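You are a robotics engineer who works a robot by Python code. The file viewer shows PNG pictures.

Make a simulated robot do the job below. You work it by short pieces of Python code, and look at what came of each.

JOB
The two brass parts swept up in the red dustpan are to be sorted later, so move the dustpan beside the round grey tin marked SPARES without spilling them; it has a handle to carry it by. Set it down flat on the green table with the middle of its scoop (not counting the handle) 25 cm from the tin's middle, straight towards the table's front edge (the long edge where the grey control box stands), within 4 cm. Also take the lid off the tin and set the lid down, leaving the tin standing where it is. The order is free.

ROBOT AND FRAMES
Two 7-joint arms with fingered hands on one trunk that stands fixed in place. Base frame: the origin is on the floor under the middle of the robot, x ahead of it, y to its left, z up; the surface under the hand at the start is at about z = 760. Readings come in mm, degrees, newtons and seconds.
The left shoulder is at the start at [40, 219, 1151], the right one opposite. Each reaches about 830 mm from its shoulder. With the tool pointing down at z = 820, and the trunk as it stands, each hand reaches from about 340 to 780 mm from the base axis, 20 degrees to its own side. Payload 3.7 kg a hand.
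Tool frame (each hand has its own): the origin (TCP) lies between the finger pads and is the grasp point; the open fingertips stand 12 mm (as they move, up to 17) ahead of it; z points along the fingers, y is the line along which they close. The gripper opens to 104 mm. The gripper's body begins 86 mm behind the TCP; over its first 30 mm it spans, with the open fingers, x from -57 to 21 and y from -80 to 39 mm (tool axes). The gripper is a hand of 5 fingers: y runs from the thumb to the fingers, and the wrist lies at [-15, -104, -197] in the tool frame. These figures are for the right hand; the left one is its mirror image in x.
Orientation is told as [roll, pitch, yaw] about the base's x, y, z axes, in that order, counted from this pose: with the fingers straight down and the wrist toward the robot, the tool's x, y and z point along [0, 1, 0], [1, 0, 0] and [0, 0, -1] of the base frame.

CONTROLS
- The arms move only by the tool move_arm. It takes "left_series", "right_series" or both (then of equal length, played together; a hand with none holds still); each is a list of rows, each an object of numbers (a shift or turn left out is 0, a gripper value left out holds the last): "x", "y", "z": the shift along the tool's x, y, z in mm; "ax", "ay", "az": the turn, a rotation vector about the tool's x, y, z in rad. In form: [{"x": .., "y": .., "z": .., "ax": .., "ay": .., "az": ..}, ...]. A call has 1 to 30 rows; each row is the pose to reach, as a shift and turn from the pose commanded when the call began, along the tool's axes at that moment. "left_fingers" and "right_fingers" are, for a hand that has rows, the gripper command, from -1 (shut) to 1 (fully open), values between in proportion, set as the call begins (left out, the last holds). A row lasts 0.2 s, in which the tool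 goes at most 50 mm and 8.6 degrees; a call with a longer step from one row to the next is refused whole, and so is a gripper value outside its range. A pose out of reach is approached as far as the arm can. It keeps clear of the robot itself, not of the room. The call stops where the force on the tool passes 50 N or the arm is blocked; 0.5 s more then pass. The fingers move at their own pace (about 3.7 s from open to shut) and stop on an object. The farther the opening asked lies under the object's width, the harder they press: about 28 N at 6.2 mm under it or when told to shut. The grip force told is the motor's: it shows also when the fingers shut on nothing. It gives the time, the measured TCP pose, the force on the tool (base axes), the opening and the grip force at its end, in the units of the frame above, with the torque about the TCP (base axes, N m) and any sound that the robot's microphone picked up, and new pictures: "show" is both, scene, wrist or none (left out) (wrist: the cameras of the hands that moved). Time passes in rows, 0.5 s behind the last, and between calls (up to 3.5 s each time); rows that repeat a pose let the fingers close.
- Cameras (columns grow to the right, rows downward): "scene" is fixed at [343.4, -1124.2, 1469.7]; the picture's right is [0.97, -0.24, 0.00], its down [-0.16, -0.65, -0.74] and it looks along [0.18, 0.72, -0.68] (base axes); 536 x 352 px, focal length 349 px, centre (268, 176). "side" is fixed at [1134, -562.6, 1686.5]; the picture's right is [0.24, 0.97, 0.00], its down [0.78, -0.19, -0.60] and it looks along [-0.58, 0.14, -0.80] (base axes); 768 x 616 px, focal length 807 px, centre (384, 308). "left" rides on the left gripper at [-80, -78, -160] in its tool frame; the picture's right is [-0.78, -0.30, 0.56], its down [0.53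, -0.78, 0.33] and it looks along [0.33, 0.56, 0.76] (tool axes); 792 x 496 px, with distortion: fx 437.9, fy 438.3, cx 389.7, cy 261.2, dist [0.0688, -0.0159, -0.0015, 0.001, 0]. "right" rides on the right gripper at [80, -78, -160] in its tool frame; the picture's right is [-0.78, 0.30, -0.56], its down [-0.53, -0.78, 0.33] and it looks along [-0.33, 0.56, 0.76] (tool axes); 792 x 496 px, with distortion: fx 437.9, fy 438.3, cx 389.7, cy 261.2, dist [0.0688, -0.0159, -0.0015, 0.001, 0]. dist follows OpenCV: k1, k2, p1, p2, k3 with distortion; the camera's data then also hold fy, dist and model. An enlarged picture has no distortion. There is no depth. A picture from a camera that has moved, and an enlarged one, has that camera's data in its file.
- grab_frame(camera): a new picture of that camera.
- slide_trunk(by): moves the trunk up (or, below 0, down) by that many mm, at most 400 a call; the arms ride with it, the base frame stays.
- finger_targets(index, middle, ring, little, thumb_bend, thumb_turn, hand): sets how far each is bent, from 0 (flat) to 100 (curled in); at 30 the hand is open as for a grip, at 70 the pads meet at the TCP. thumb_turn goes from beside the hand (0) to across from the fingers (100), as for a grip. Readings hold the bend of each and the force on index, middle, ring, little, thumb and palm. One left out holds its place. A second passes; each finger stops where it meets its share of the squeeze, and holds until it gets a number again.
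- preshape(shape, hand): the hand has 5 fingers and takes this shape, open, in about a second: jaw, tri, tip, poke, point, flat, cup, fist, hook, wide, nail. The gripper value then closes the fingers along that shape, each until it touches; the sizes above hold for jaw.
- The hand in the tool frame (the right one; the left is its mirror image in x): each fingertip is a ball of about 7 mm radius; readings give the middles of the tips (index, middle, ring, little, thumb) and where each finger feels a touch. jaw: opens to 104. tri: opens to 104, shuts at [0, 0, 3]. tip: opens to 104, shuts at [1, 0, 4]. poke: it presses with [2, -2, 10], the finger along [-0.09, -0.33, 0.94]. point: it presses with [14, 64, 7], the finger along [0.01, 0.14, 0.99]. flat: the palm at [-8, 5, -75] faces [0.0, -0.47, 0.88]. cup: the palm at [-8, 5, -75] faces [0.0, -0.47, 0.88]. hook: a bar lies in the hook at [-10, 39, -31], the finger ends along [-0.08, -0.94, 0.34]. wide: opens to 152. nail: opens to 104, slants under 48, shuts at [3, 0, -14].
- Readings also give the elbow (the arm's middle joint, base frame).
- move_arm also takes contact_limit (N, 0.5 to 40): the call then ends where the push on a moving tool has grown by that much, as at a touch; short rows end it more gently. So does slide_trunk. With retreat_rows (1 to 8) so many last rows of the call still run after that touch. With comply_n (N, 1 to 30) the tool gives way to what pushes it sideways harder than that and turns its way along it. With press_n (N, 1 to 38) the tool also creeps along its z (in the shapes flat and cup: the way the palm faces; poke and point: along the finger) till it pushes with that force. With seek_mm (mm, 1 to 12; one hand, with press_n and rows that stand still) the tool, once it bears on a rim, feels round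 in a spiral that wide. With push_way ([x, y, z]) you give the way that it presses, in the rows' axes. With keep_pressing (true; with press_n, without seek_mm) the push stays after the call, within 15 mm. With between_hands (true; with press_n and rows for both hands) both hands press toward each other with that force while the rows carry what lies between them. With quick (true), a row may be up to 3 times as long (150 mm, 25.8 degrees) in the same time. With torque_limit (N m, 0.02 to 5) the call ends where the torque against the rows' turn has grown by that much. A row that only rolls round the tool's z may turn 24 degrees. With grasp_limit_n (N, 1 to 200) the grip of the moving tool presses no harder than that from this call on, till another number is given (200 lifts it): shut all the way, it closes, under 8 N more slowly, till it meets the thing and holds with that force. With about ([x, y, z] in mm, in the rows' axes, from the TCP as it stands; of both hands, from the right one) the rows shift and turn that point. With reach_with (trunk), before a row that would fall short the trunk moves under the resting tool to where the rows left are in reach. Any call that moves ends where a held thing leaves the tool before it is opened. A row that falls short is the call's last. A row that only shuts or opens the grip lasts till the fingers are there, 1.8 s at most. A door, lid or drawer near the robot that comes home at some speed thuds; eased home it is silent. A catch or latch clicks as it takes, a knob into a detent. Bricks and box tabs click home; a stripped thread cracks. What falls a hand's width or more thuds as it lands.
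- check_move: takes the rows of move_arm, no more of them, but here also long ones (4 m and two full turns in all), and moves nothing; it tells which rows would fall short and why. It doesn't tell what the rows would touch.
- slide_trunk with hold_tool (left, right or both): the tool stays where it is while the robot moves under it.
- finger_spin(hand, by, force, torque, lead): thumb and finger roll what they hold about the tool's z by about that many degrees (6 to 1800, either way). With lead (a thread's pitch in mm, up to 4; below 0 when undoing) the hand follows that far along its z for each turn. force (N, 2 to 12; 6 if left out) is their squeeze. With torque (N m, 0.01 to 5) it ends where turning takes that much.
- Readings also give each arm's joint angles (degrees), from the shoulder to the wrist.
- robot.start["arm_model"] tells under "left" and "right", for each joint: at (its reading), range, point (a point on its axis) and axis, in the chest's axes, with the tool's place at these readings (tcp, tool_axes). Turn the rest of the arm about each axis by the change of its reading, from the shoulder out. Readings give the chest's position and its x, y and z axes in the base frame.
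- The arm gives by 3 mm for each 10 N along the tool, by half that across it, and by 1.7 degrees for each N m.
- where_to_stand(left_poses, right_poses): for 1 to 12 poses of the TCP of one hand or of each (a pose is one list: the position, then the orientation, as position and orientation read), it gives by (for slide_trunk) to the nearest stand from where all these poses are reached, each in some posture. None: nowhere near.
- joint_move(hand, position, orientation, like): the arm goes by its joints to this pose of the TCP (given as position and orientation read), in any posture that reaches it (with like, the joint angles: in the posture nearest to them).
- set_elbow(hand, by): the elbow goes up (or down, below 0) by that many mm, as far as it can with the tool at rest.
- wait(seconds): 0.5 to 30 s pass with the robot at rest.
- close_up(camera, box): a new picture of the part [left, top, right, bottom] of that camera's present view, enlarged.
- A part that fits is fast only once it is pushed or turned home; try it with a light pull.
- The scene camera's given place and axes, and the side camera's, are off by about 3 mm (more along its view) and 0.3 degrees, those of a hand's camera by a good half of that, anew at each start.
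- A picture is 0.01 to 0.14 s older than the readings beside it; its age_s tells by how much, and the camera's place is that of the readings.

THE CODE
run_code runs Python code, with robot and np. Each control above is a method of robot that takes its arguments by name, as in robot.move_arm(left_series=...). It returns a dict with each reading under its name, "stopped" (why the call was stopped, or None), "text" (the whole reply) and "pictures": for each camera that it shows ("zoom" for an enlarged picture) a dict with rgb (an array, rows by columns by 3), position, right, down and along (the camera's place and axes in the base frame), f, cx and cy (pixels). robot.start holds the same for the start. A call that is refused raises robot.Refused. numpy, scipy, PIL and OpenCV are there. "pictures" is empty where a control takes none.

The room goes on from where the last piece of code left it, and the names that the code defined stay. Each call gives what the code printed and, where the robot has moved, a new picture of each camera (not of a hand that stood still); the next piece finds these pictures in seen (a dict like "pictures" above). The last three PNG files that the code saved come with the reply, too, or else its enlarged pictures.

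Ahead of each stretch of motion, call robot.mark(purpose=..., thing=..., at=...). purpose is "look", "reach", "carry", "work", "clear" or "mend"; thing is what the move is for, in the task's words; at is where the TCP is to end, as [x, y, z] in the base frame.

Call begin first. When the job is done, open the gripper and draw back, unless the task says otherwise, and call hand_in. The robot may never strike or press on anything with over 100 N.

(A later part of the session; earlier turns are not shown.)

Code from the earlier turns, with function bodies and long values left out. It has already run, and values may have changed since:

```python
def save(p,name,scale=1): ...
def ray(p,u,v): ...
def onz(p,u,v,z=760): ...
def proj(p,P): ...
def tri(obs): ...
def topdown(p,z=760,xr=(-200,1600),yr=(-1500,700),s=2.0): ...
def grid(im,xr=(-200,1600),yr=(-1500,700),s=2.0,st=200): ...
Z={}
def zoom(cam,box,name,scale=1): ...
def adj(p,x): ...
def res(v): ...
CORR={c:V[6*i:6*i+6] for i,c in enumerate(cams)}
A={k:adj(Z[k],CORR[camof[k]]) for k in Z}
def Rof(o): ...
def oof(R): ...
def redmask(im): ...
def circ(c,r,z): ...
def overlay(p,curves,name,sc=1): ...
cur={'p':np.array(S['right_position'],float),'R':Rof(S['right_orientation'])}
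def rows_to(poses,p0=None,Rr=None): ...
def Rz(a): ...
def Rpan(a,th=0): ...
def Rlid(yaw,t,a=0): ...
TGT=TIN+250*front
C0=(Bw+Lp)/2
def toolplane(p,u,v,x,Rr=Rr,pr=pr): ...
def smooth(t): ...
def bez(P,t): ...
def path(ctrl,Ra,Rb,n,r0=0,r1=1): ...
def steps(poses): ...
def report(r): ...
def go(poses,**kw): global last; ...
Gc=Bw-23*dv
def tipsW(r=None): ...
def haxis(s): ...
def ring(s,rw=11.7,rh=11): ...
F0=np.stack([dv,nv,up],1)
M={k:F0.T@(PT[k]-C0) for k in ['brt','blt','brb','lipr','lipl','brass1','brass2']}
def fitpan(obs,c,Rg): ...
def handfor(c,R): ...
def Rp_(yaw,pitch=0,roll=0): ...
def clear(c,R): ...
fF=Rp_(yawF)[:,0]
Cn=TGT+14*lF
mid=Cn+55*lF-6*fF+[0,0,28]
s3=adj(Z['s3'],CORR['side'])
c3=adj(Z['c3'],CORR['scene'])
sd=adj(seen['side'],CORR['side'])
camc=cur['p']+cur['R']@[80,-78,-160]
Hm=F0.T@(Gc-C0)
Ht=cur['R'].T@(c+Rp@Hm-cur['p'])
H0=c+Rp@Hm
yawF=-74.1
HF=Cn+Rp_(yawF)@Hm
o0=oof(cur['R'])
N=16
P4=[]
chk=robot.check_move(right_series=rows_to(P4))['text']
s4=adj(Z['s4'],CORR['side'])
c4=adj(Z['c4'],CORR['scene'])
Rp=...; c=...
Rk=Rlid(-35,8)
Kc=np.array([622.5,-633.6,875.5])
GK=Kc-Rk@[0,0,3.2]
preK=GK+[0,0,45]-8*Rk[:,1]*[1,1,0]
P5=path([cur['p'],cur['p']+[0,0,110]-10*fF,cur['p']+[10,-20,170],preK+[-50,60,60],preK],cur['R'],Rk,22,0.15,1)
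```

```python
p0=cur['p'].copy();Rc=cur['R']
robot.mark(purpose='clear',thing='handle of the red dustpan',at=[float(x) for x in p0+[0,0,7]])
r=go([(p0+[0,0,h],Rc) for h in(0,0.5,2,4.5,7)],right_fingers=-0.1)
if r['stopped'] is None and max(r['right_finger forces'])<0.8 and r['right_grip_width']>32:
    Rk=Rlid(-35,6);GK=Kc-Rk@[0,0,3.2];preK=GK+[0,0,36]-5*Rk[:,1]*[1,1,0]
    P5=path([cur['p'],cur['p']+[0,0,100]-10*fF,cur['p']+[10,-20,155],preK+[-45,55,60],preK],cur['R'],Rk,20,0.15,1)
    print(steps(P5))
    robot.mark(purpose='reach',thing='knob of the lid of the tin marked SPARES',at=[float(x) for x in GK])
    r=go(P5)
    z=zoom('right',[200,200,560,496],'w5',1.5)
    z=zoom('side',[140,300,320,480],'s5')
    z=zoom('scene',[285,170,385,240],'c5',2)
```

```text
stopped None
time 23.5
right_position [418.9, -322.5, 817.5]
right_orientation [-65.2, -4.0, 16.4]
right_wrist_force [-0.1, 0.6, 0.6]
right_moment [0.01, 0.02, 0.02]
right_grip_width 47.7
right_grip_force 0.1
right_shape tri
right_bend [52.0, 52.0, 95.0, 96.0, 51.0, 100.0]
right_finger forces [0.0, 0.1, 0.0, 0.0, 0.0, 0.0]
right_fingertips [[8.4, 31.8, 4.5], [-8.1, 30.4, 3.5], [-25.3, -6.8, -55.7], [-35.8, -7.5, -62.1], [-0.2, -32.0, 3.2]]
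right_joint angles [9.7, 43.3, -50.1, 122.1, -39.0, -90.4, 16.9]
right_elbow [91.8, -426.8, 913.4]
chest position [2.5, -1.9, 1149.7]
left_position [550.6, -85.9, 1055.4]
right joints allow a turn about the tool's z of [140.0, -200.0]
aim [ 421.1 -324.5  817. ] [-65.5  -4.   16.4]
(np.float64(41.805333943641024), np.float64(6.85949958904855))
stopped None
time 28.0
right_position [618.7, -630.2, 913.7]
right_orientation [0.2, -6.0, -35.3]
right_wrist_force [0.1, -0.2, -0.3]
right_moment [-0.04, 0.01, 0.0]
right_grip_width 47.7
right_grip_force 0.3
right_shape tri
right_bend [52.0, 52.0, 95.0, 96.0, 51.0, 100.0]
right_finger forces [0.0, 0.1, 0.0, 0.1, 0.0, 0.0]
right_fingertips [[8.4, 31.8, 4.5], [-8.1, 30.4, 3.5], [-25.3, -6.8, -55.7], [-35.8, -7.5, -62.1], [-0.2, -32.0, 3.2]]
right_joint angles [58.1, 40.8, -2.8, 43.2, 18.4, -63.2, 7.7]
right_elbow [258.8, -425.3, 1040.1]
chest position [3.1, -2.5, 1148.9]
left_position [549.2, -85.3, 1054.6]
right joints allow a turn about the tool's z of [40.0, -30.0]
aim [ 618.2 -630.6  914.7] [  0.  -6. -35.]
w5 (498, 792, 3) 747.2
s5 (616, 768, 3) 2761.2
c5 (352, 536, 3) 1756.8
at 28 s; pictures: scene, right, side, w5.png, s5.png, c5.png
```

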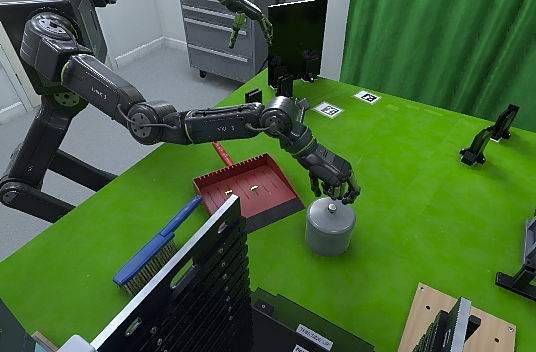

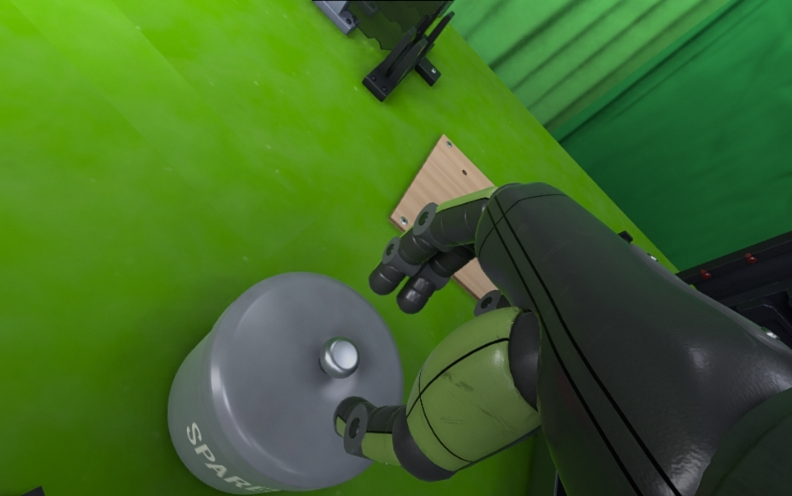

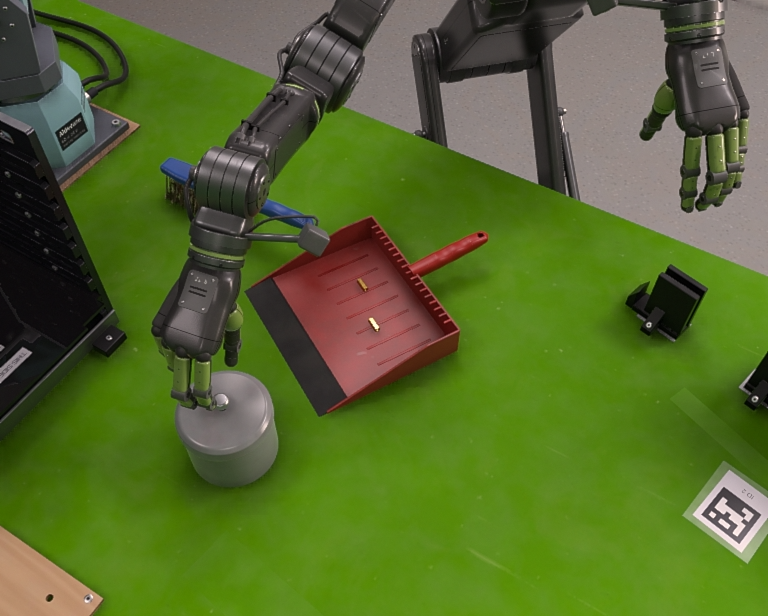

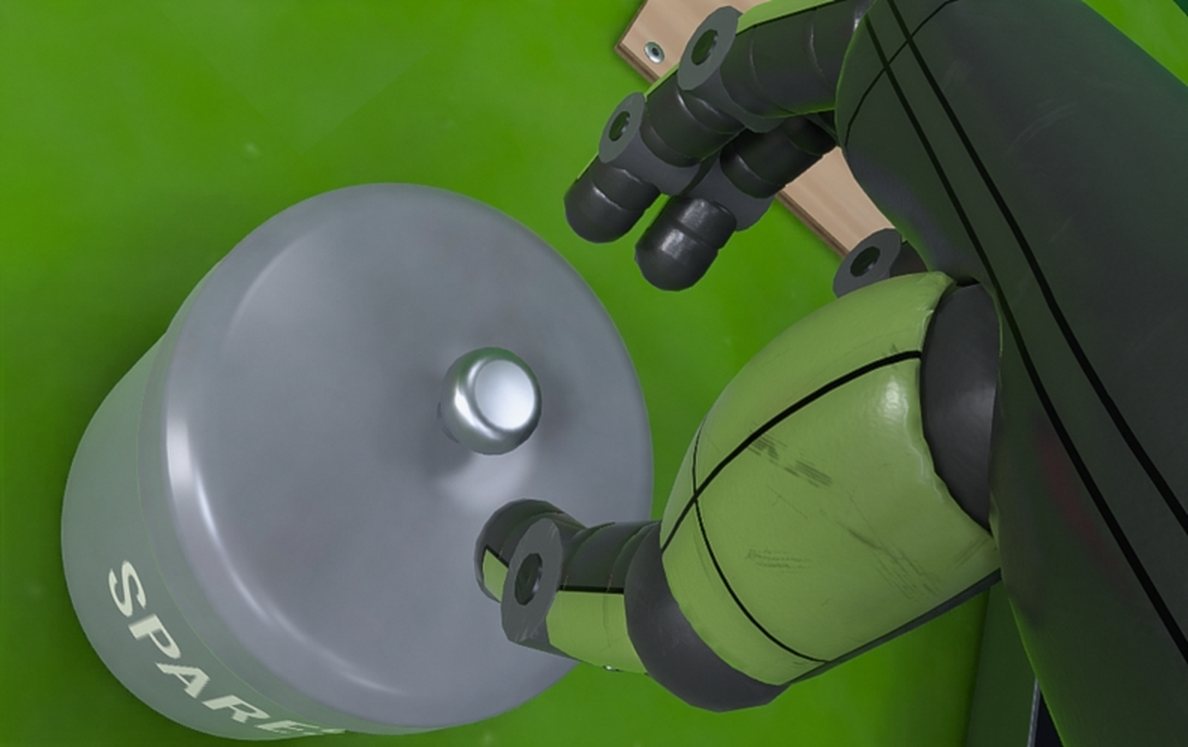

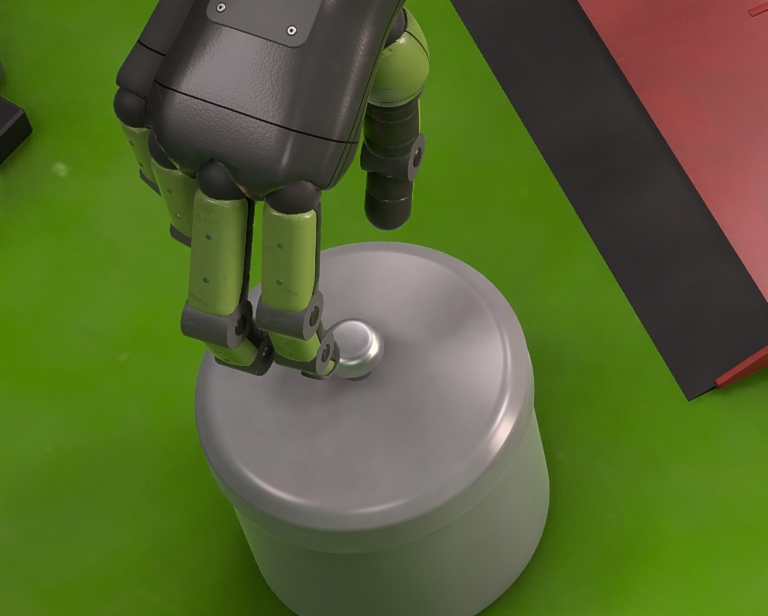

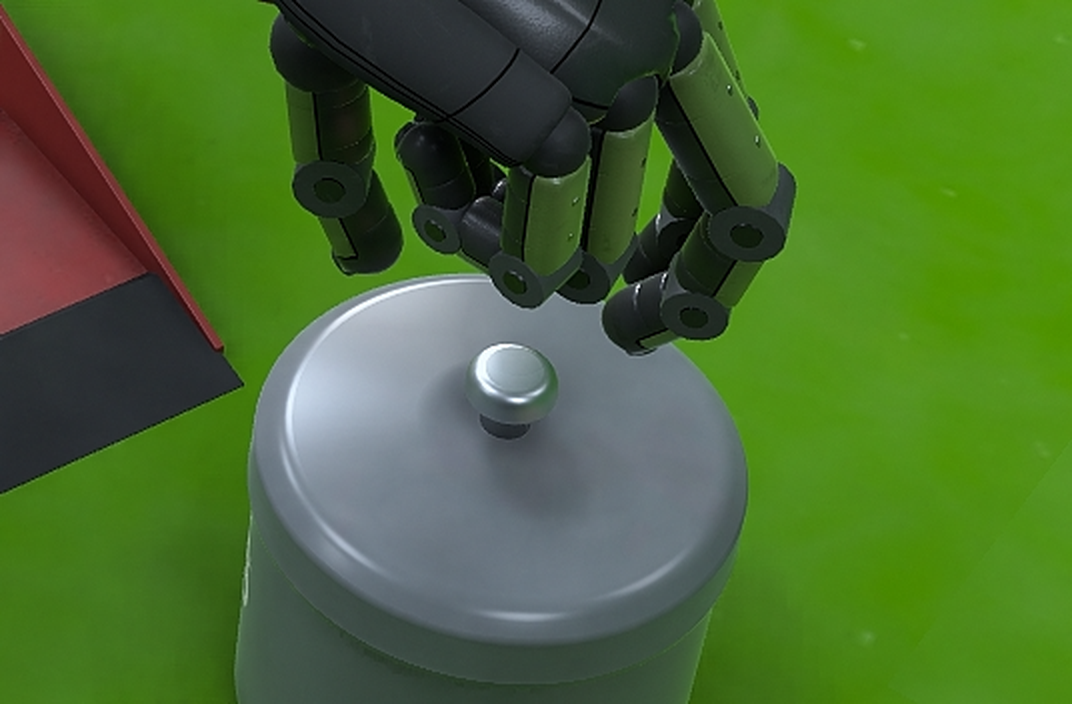

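```python
s5=adj(Z['s5'],CORR['side']);c5=adj(Z['c5'],CORR['scene']);w5=Z['w5']
print('knob',tri([(s5,352.5,348),(c5,512/2,383/2)]),tri([(s5,352.5,348),(c5,512/2,383/2),(w5,491/1.5,401/1.5)]),onz(w5,491/1.5,401/1.5,876.5))
print('thumb',tri([(s5,388,207),(c5,368/2,241/2)]),tipsW()[4])
print('middle',tri([(s5,246,345),(c5,636/2,317/2)]),tipsW()[1])
print(proj(w5,tipsW())*1.5,proj(s5,tipsW()),proj(c5,tipsW())*2)
print(robot.check_move(right_series=rows_to([(Kc+[0,0,3],Rlid(-35,3))]))['text'])
```

```text
knob (array([ 622.7, -633.5,  876.5]), [0.2, 0.2]) (array([ 622.3, -633.2,  875.8]), [0.5, 0.6, 0.7]) [ 621.6 -632.2  876.5]
thumb (array([ 591.7, -612.5,  909.8]), [0.0, 0.0]) [ 592.9 -612.2  907.2]
middle (array([ 637.6, -660.5,  919.3]), [3.6, 3.6]) [ 639.  -654.5  913.4]
[[ 597.8  198.1]
 [ 665.4  247.3]
 [ 937.5  414.8]
 [1024.9  447.2]
 [ 520.9  543.9]] [[318.7 366.4]
 [275.6 345.2]
 [262.9 130.2]
 [232.2 105.7]
 [390.6 213.8]] [[661.8 279.2]
 [640.1 325.3]
 [457.3 144.9]
 [441.8 154.1]
 [371.4 247.4]]
every row is in reach
right fingertips at the last pose, as now bent (base frame): [[652.0, -641.0, 877.0], [642.0, -655.0, 878.0], [599.0, -646.0, 935.0], [592.0, -654.0, 941.0], [596.0, -613.0, 875.0]]
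at 28 s; pictures: scene, side
```

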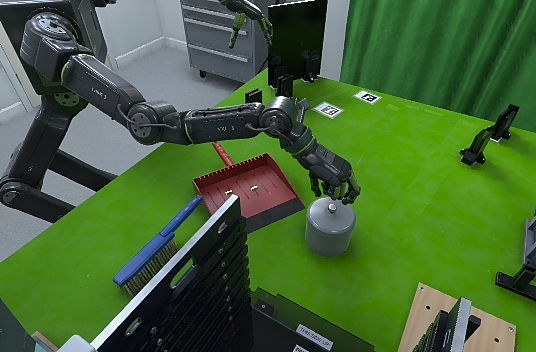

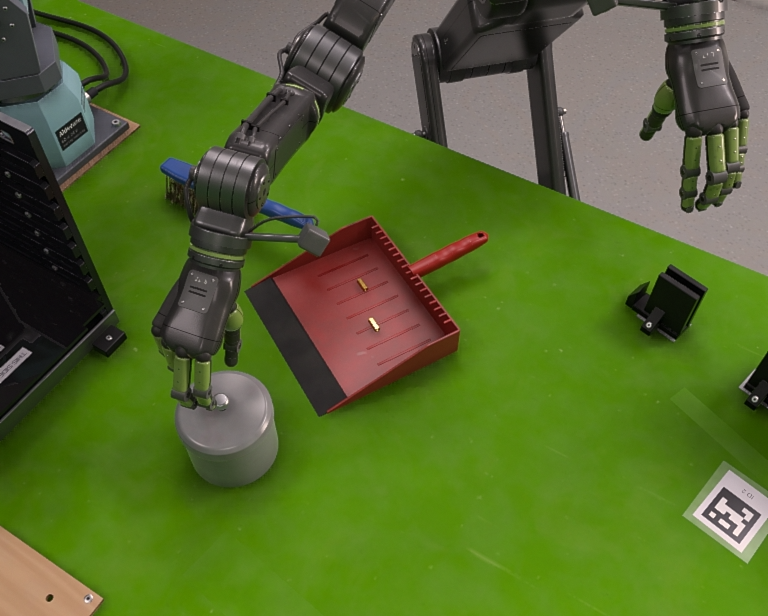

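```python
Rk=Rlid(-35,3);GK=np.array([622.4,-633.1,874.6])-Rk@[0,1.0,3.3]
r=go(path([cur['p'],GK+[0,0,14],GK],cur['R'],Rk,6,0,0.8),right_fingers=-0.25)
if r['stopped'] is None and max(r['right_finger forces'])<1.0:
    r=go([(GK,Rk)]*2,right_fingers=-1,grasp_limit_n=18)
z=zoom('right',[200,200,560,496],'w6',1.5)
z=zoom('scene',[285,180,385,260],'c6',2)
```

```text
stopped None
time 29.7
right_position [620.3, -630.1, 878.0]
right_orientation [0.5, -3.1, -35.1]
right_wrist_force [0.4, -0.2, -0.3]
right_moment [0.0, -0.01, -0.04]
right_grip_width 37.6
right_grip_force 0.0
right_shape tri
right_bend [55.0, 55.0, 95.0, 96.0, 56.0, 100.0]
right_finger forces [0.0, 0.1, 0.0, 0.0, 0.1, 0.0]
right_fingertips [[8.6, 26.4, 4.7], [-8.8, 27.6, 4.1], [-25.5, -7.2, -55.1], [-36.5, -7.9, -62.2], [0.2, -27.1, 2.7]]
right_joint angles [61.9, 39.1, -3.7, 31.5, 18.3, -57.6, 4.7]
right_elbow [266.4, -419.5, 1053.4]
chest position [3.2, -2.5, 1148.9]
left_position [549.2, -85.5, 1054.6]
right joints allow a turn about the tool's z of [30.0, -10.0]
aim [ 621.4 -632.4  877.8] [ -0.  -3. -35.]
stopped None
time 32.3
right_position [620.0, -630.7, 878.4]
right_orientation [0.4, -3.2, -35.1]
right_wrist_force [0.3, -0.5, 0.4]
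right_moment [0.06, 0.0, 0.0]
right_grip_width 14.1
right_grip_force 12.6
right_shape tri
right_bend [65.0, 65.0, 100.0, 100.0, 65.0, 100.0]
right_finger forces [5.0, 5.8, 0.1, 0.0, 10.6, 0.0]
right_fingertips [[9.4, 14.5, 4.1], [-9.5, 13.1, 3.5], [-24.9, -6.7, -64.7], [-36.5, -6.2, -69.8], [-0.6, -15.0, 3.6]]
right_joint angles [61.1, 39.2, -3.6, 32.8, 18.4, -58.2, 5.2]
right_elbow [267.1, -420.4, 1046.2]
chest position [3.3, -2.7, 1148.9]
left_position [549.2, -85.5, 1054.5]
left_mean force [0.0, -0.08, -0.03]
right_mean force [-0.1, 0.0, 0.21]
right_touch [[6.4, 9.8, 5.2], [-5.6, 8.6, 5.6], None, None, [0.0, -9.9, 3.9]]
right joints allow a turn about the tool's z of [30.0, -10.0]
aim [ 621.4 -632.4  877.8] [  0.  -3. -35.]
w6 (498, 792, 3) 747.2
c6 (352, 536, 3) 1537.2
at 32 s; pictures: scene, right, side, w6.png, c6.png
```

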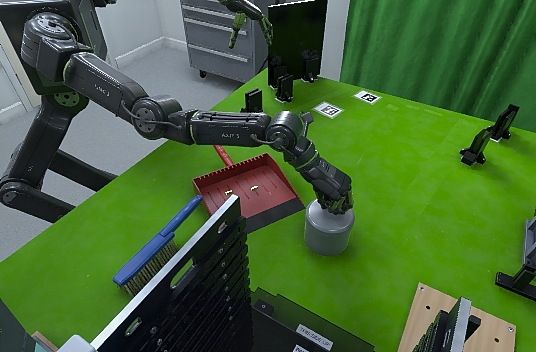

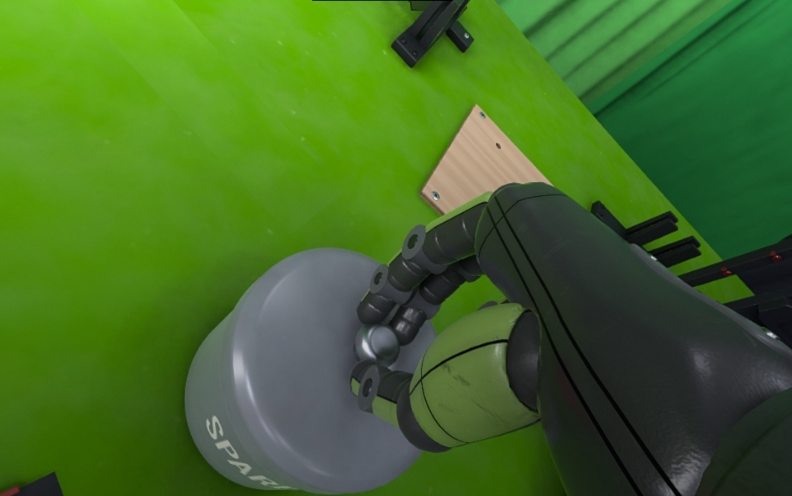

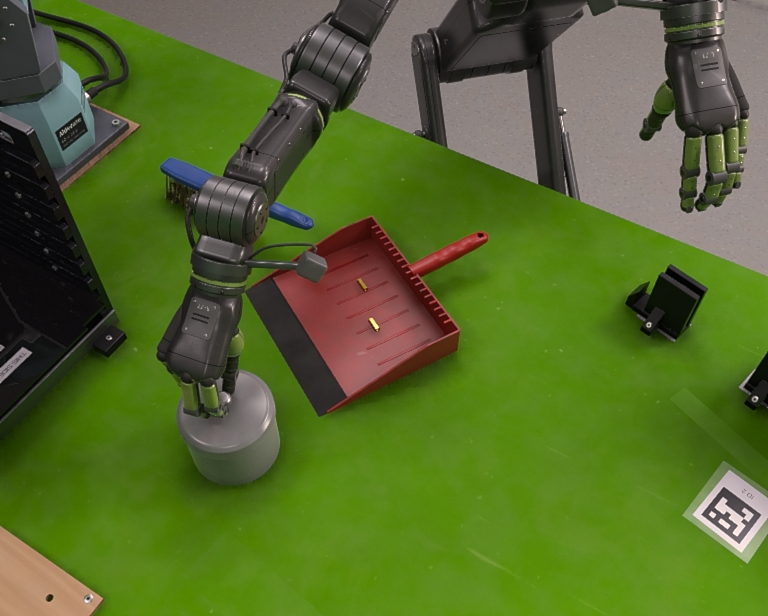

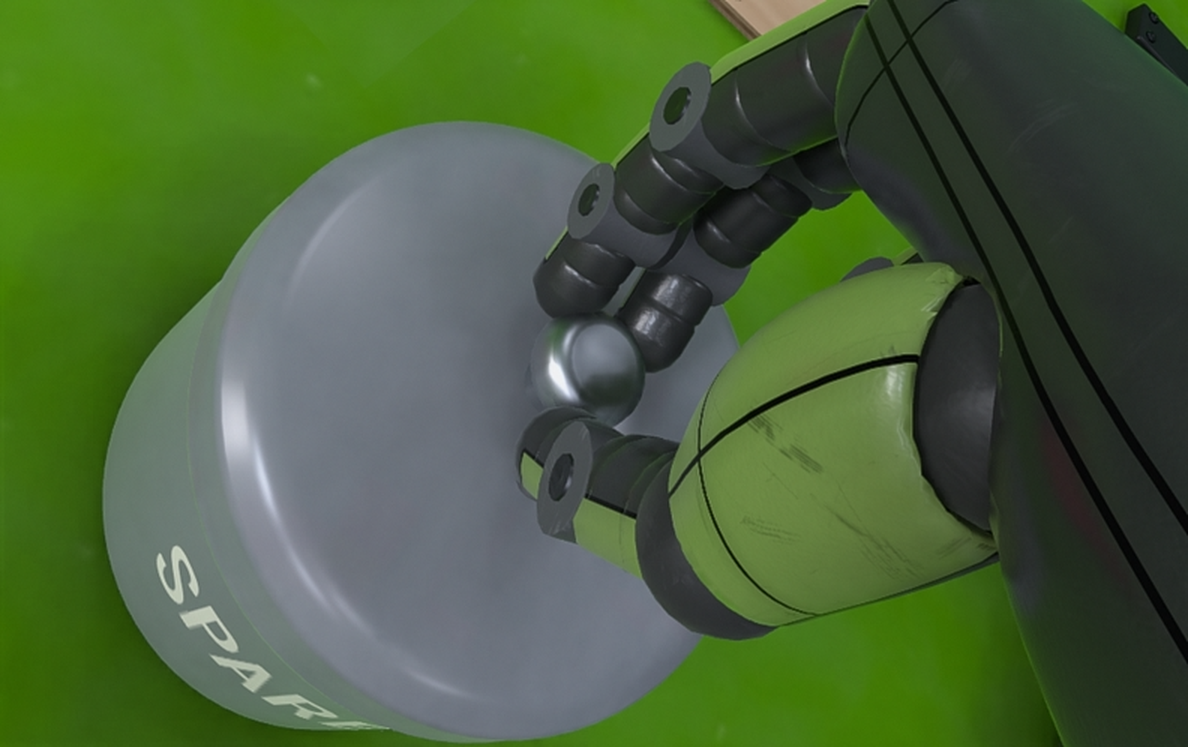

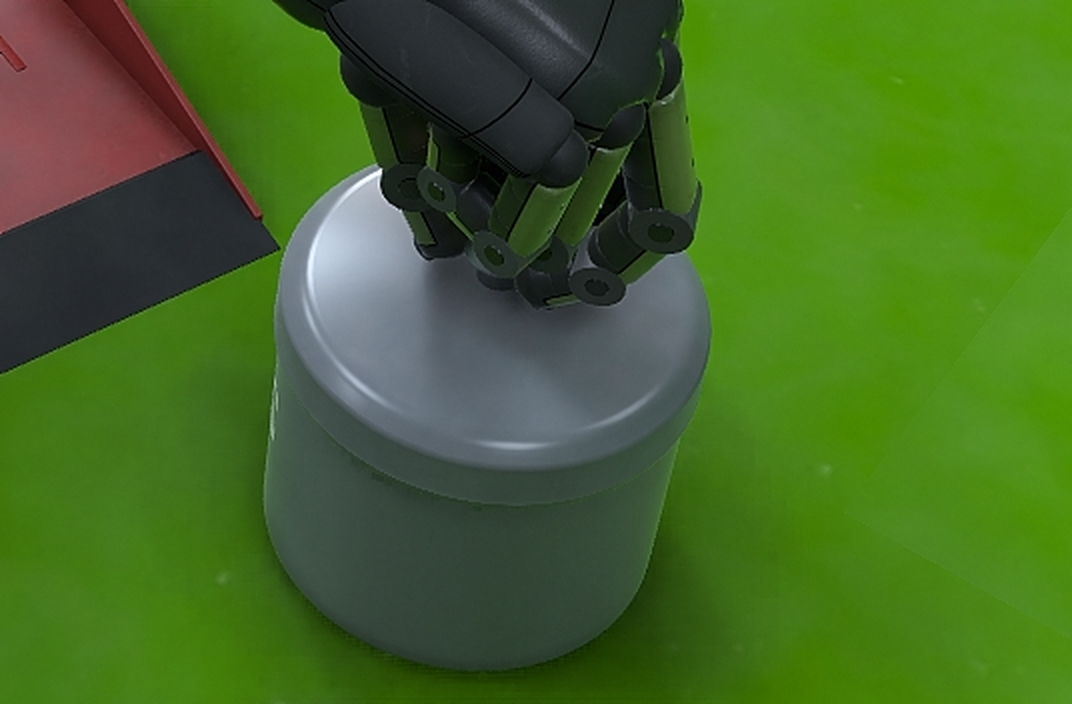

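```python
LP=np.array([683,-390,GK[2]-79.0])
robot.mark(purpose='carry',thing='lid of the tin marked SPARES',at=[float(x) for x in LP])
r=go(path([GK,GK+[0,0,38]],Rk,Rk,7))
z=zoom('right',[150,200,560,496],'w7',1.3)
z=zoom('scene',[275,170,395,260],'c7',2)
z=zoom('side',[130,320,330,495],'s7')
```

```text
stopped None
time 34.0
right_position [619.5, -629.8, 916.7]
right_orientation [0.3, -2.7, -35.1]
right_wrist_force [0.9, -0.5, -0.4]
right_moment [0.03, -0.01, -0.01]
right_grip_width 13.0
right_grip_force 17.7
right_shape tri
right_bend [65.0, 68.0, 100.0, 100.0, 65.0, 100.0]
right_finger forces [8.0, 7.3, 0.0, 0.1, 13.4, 0.1]
right_fingertips [[9.7, 13.8, 3.7], [-9.9, 11.6, 3.5], [-25.1, -3.7, -65.9], [-37.0, -4.6, -70.7], [1.1, -14.3, 3.3]]
right_joint angles [64.5, 39.9, -4.3, 34.9, 17.6, -63.6, 5.1]
right_elbow [270.4, -424.6, 1061.0]
chest position [3.2, -2.6, 1148.9]
left_position [549.1, -85.5, 1054.6]
right_touch [[7.0, 10.3, 5.3], [-6.1, 8.9, 4.4], None, None, [1.3, -8.9, 3.3]]
right joints allow a turn about the tool's z of [40.0, -20.0]
heard pop
aim [ 621.4 -632.4  915.8] [  0.  -3. -35.]
w7 (498, 792, 3) 747.2
c7 (352, 536, 3) 1366.4
s7 (616, 768, 3) 2840.1
at 34 s; pictures: scene, right, side, w7.png, c7.png, s7.png
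```

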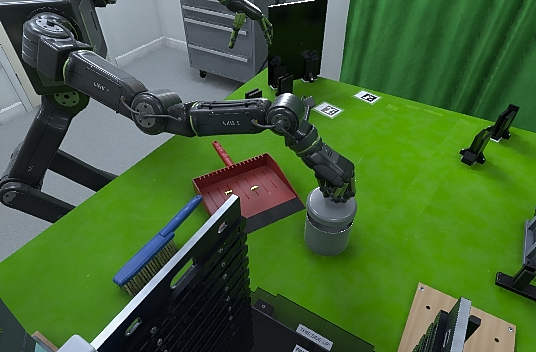

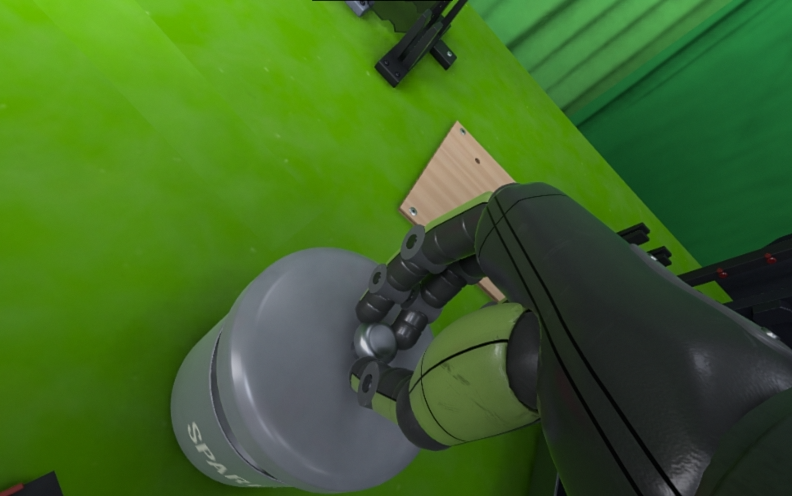

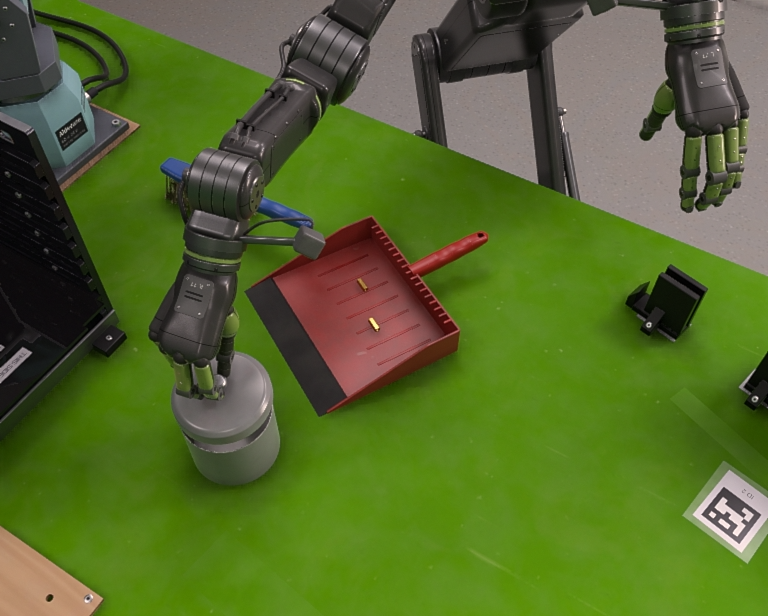

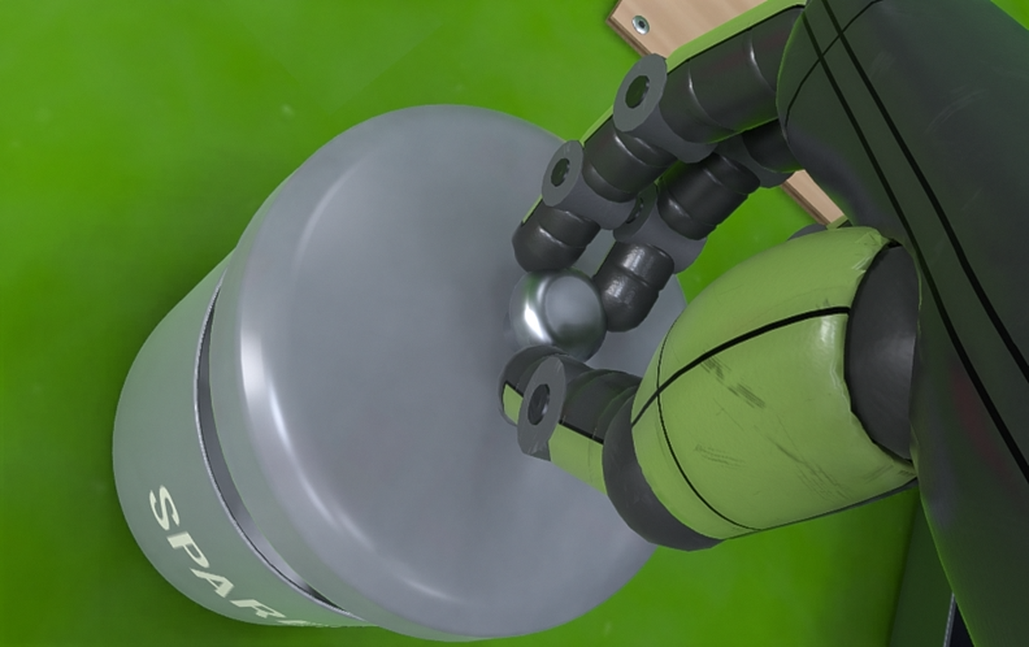

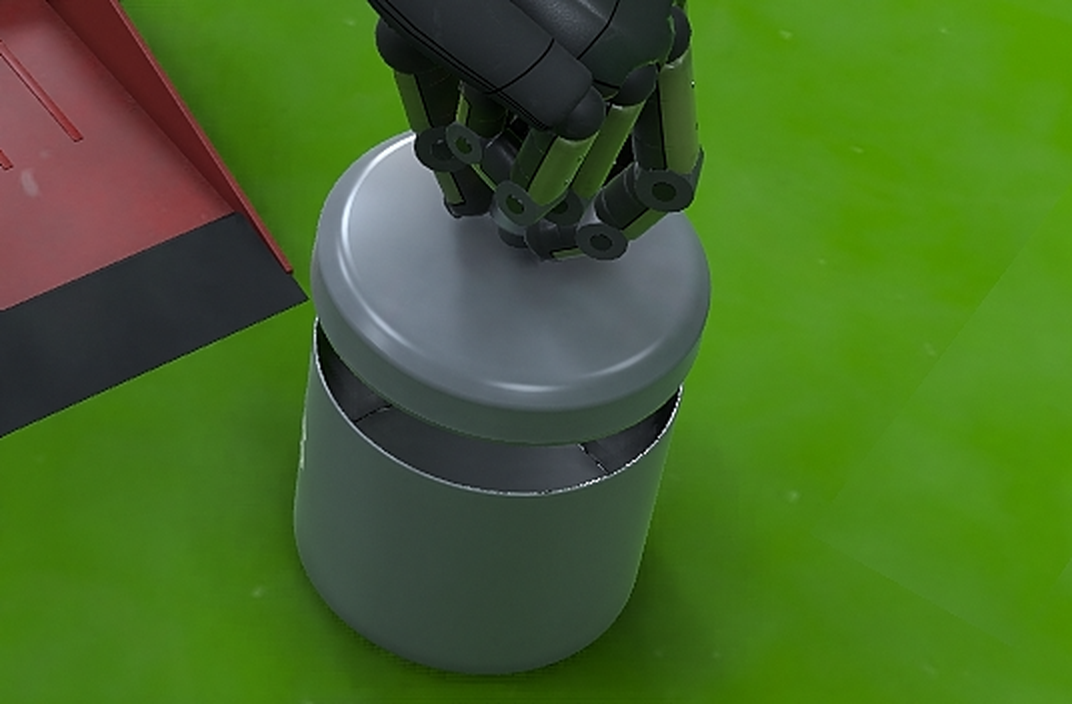

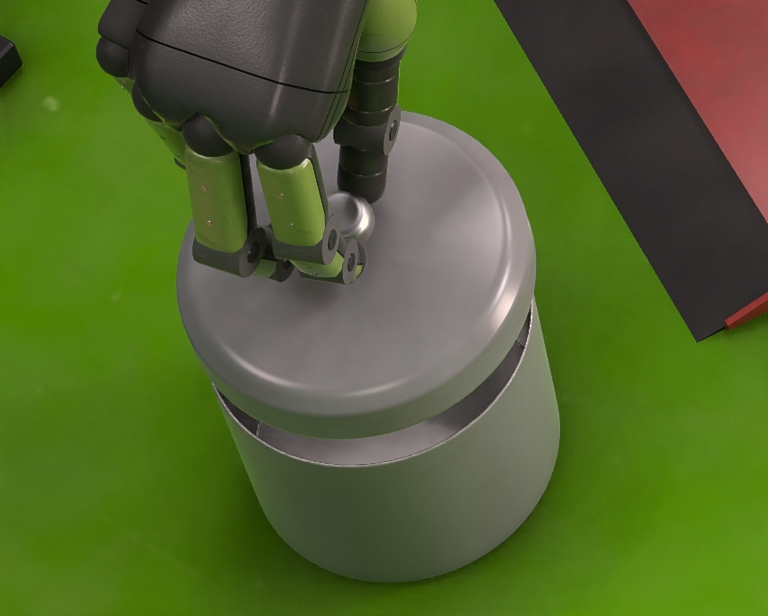

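```python
RL=Rlid(-20,3);E=LP+[0,0,6]
P6=path([cur['p'],cur['p']+[25,90,10],E+[0,-10,125],E],Rk,RL,16,0,0.85)
chk=robot.check_move(right_series=rows_to(P6+[(LP-[0,0,6],RL)]))['text'];print(steps(P6),chk)
if chk.startswith('every'):
    r=go(P6)
    if r['stopped'] is None:
        r=go([(E-[0,0,2*i],RL) for i in range(1,7)],contact_limit=2.5)
    z=zoom('right',[150,200,560,496],'w8',1.3)
    uv=proj(A['scene'],LP-[0,0,20])[0];z=zoom('scene',[int(uv[0]-48),int(uv[1]-32),int(uv[0]+48),int(uv[1]+32)],'c8',2)
```

```text
(np.float64(29.30179587833713), np.float64(1.6482101058416527)) every row is in reach
right fingertips at the last pose, as now bent (base frame): [[699.0, -383.0, 791.0], [689.0, -400.0, 792.0], [667.0, -408.0, 860.0], [661.0, -419.0, 865.0], [670.0, -381.0, 791.0]]
stopped None
time 38.1
right_position [683.1, -387.9, 806.3]
right_orientation [0.4, -3.2, -20.3]
right_wrist_force [-0.2, -0.5, -1.0]
right_moment [-0.02, 0.04, 0.02]
right_grip_width 12.4
right_grip_force 18.0
right_shape tri
right_bend [65.0, 67.0, 100.0, 100.0, 65.0, 100.0]
right_finger forces [8.8, 7.2, 0.0, 0.0, 13.7, 0.1]
right_fingertips [[9.4, 13.0, 3.5], [-9.9, 12.1, 3.0], [-25.1, -3.7, -65.9], [-37.0, -4.6, -70.7], [-1.3, -12.8, 2.5]]
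right_joint angles [48.9, 21.8, -12.4, 52.4, 12.3, -61.0, 18.6]
right_elbow [275.4, -335.7, 970.5]
chest position [4.4, -2.3, 1150.4]
left_position [549.2, -85.5, 1054.6]
right_touch [[7.8, 10.2, 5.2], [-6.1, 8.5, 4.8], None, None, [0.1, -9.7, 3.8]]
right joints allow a turn about the tool's z of [50.0, -40.0]
aim [ 683.  -390.   804.8] [ -0.  -3. -20.]
stopped stopped in row 4 (right hand): the force on the tool changed by as much as was asked; the commanded pose now lies on the row's line, as far along as the tool got
time 39.5
right_position [682.6, -387.5, 803.5]
right_orientation [0.4, -3.2, -20.3]
right_wrist_force [-0.4, 0.3, 1.0]
right_moment [-0.04, -0.02, 0.01]
right_grip_width 12.3
right_grip_force 18.5
right_shape tri
right_bend [66.0, 67.0, 100.0, 100.0, 65.0, 100.0]
right_finger forces [8.7, 8.0, 0.0, 0.1, 13.2, 0.0]
right_fingertips [[9.4, 13.0, 3.5], [-9.9, 12.1, 3.0], [-25.1, -3.7, -65.9], [-37.0, -4.6, -70.7], [-1.4, -14.1, 3.1]]
right_joint angles [48.5, 21.6, -12.4, 52.2, 12.1, -60.4, 18.7]
right_elbow [276.2, -333.7, 971.4]
chest position [4.3, -2.2, 1150.4]
left_position [549.1, -85.7, 1054.4]
right_touch [[6.1, 9.2, 5.4], [-6.8, 8.0, 4.7], None, None, [0.1, -8.5, 5.9]]
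right joints allow a turn about the tool's z of [50.0, -40.0]
stopped in row 4 (right hand) the force on the tool changed by as much as was asked; the commanded pose now lies on the row's line, as far along as the tool got
aim [ 682.6 -387.5  803.5] [  0.4  -3.2 -20.3]
w8 (498, 792, 3) 747.2
c8 (352, 536, 3) 1921.5
at 40 s; pictures: scene, right, side, w8.png, c8.png
```

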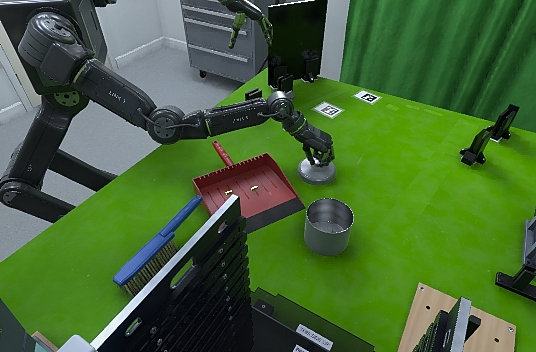

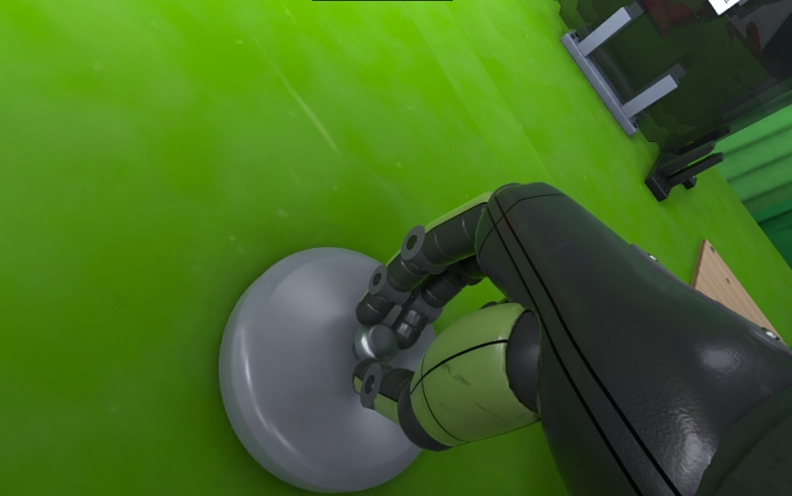

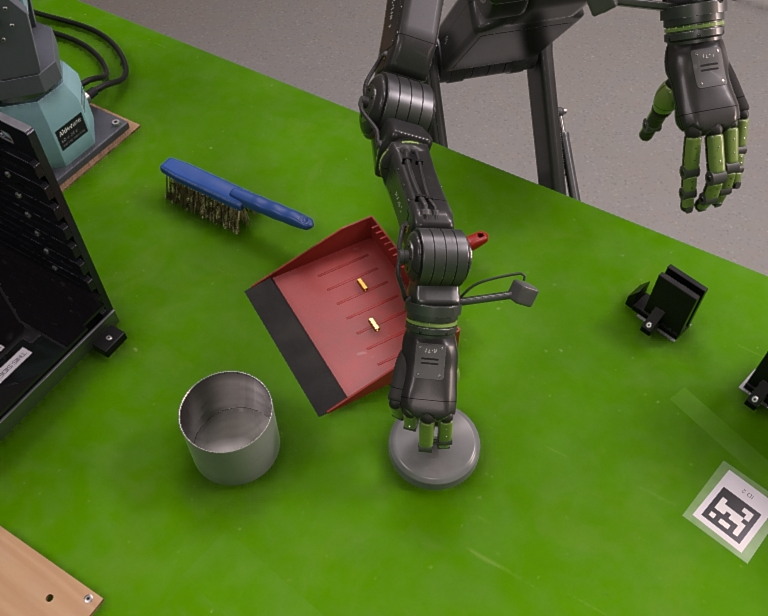

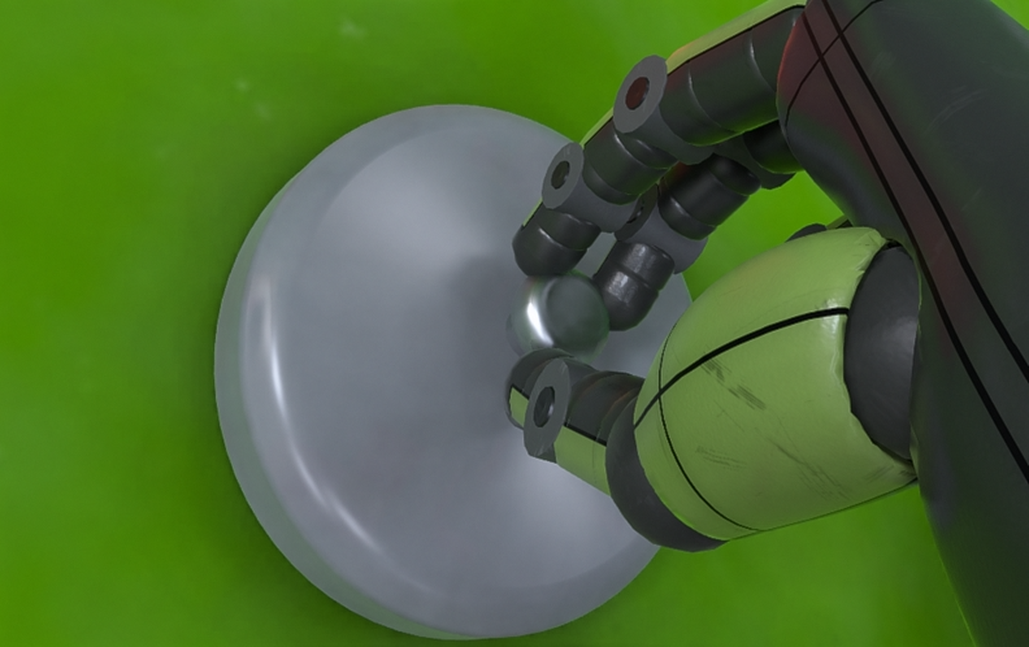

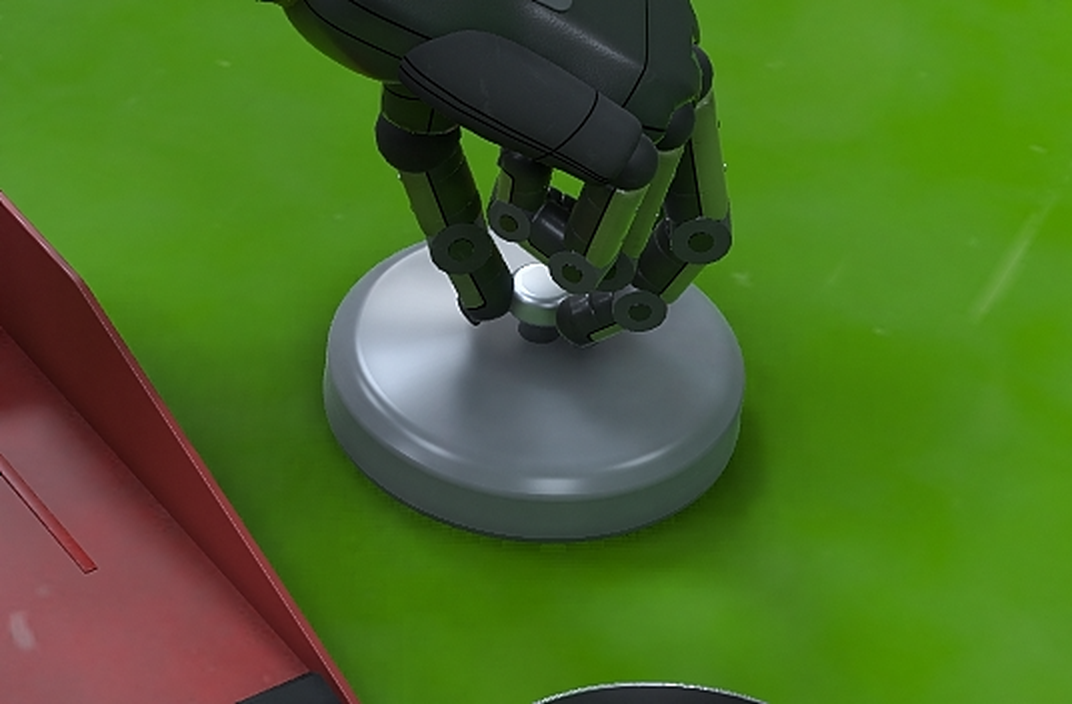

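```python
p0=cur['p'].copy();Rc=cur['R'];END=np.array([570,-370,1010.])
P7=[(p0+[0,0,h],Rc) for h in(0,0,0,1)]+path([p0+[0,0,1],p0+[0,0,130],END],Rc,Rc,12)
chk=robot.check_move(right_series=rows_to(P7))['text'];print(steps(P7),chk)
if chk.startswith('every'):
    robot.mark(purpose='clear',thing='lid of the tin marked SPARES',at=[float(x) for x in END])
    r=go(P7,right_fingers=1)
    z=zoom('side',[150,190,530,500],'s9')
    z=zoom('scene',[180,135,370,262],'c9',2)
```

```text
(np.float64(29.30668022898366), np.float64(1.6151441349750673e-14)) every row is in reach
right fingertips at the last pose, as now bent (base frame): [[586.0, -366.0, 1005.0], [578.0, -383.0, 1006.0], [555.0, -391.0, 1074.0], [549.0, -402.0, 1079.0], [557.0, -366.0, 1005.0]]
stopped None
time 44.4
right_position [571.3, -370.1, 1008.5]
right_orientation [0.4, -2.8, -20.0]
right_wrist_force [-0.4, 0.2, 0.1]
right_moment [-0.02, -0.01, -0.01]
right_grip_width 102.7
right_grip_force 0.1
right_shape tri
right_bend [31.0, 30.0, 95.0, 96.0, 30.0, 97.0]
right_finger forces [0.0, 0.1, 0.1, 0.1, 0.1, 0.1]
right_fingertips [[9.5, 57.1, 2.5], [-9.7, 59.2, 4.6], [-24.7, -6.8, -55.8], [-36.6, -8.2, -62.5], [-0.3, -59.3, 2.8]]
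right_joint angles [48.9, 30.2, -5.8, 96.7, 19.0, -104.8, 21.2]
right_elbow [261.4, -376.3, 982.3]
chest position [3.9, -2.4, 1150.4]
left_position [549.2, -85.4, 1054.5]
right joints allow a turn about the tool's z of [30.0, -120.0]
aim [ 570. -370. 1010.] [  0.4  -3.2 -20.3]
s9 (616, 768, 3) 1603.3
c9 (352, 536, 3) 968.3
at 44 s; pictures: scene, right, side, s9.png, c9.png
```

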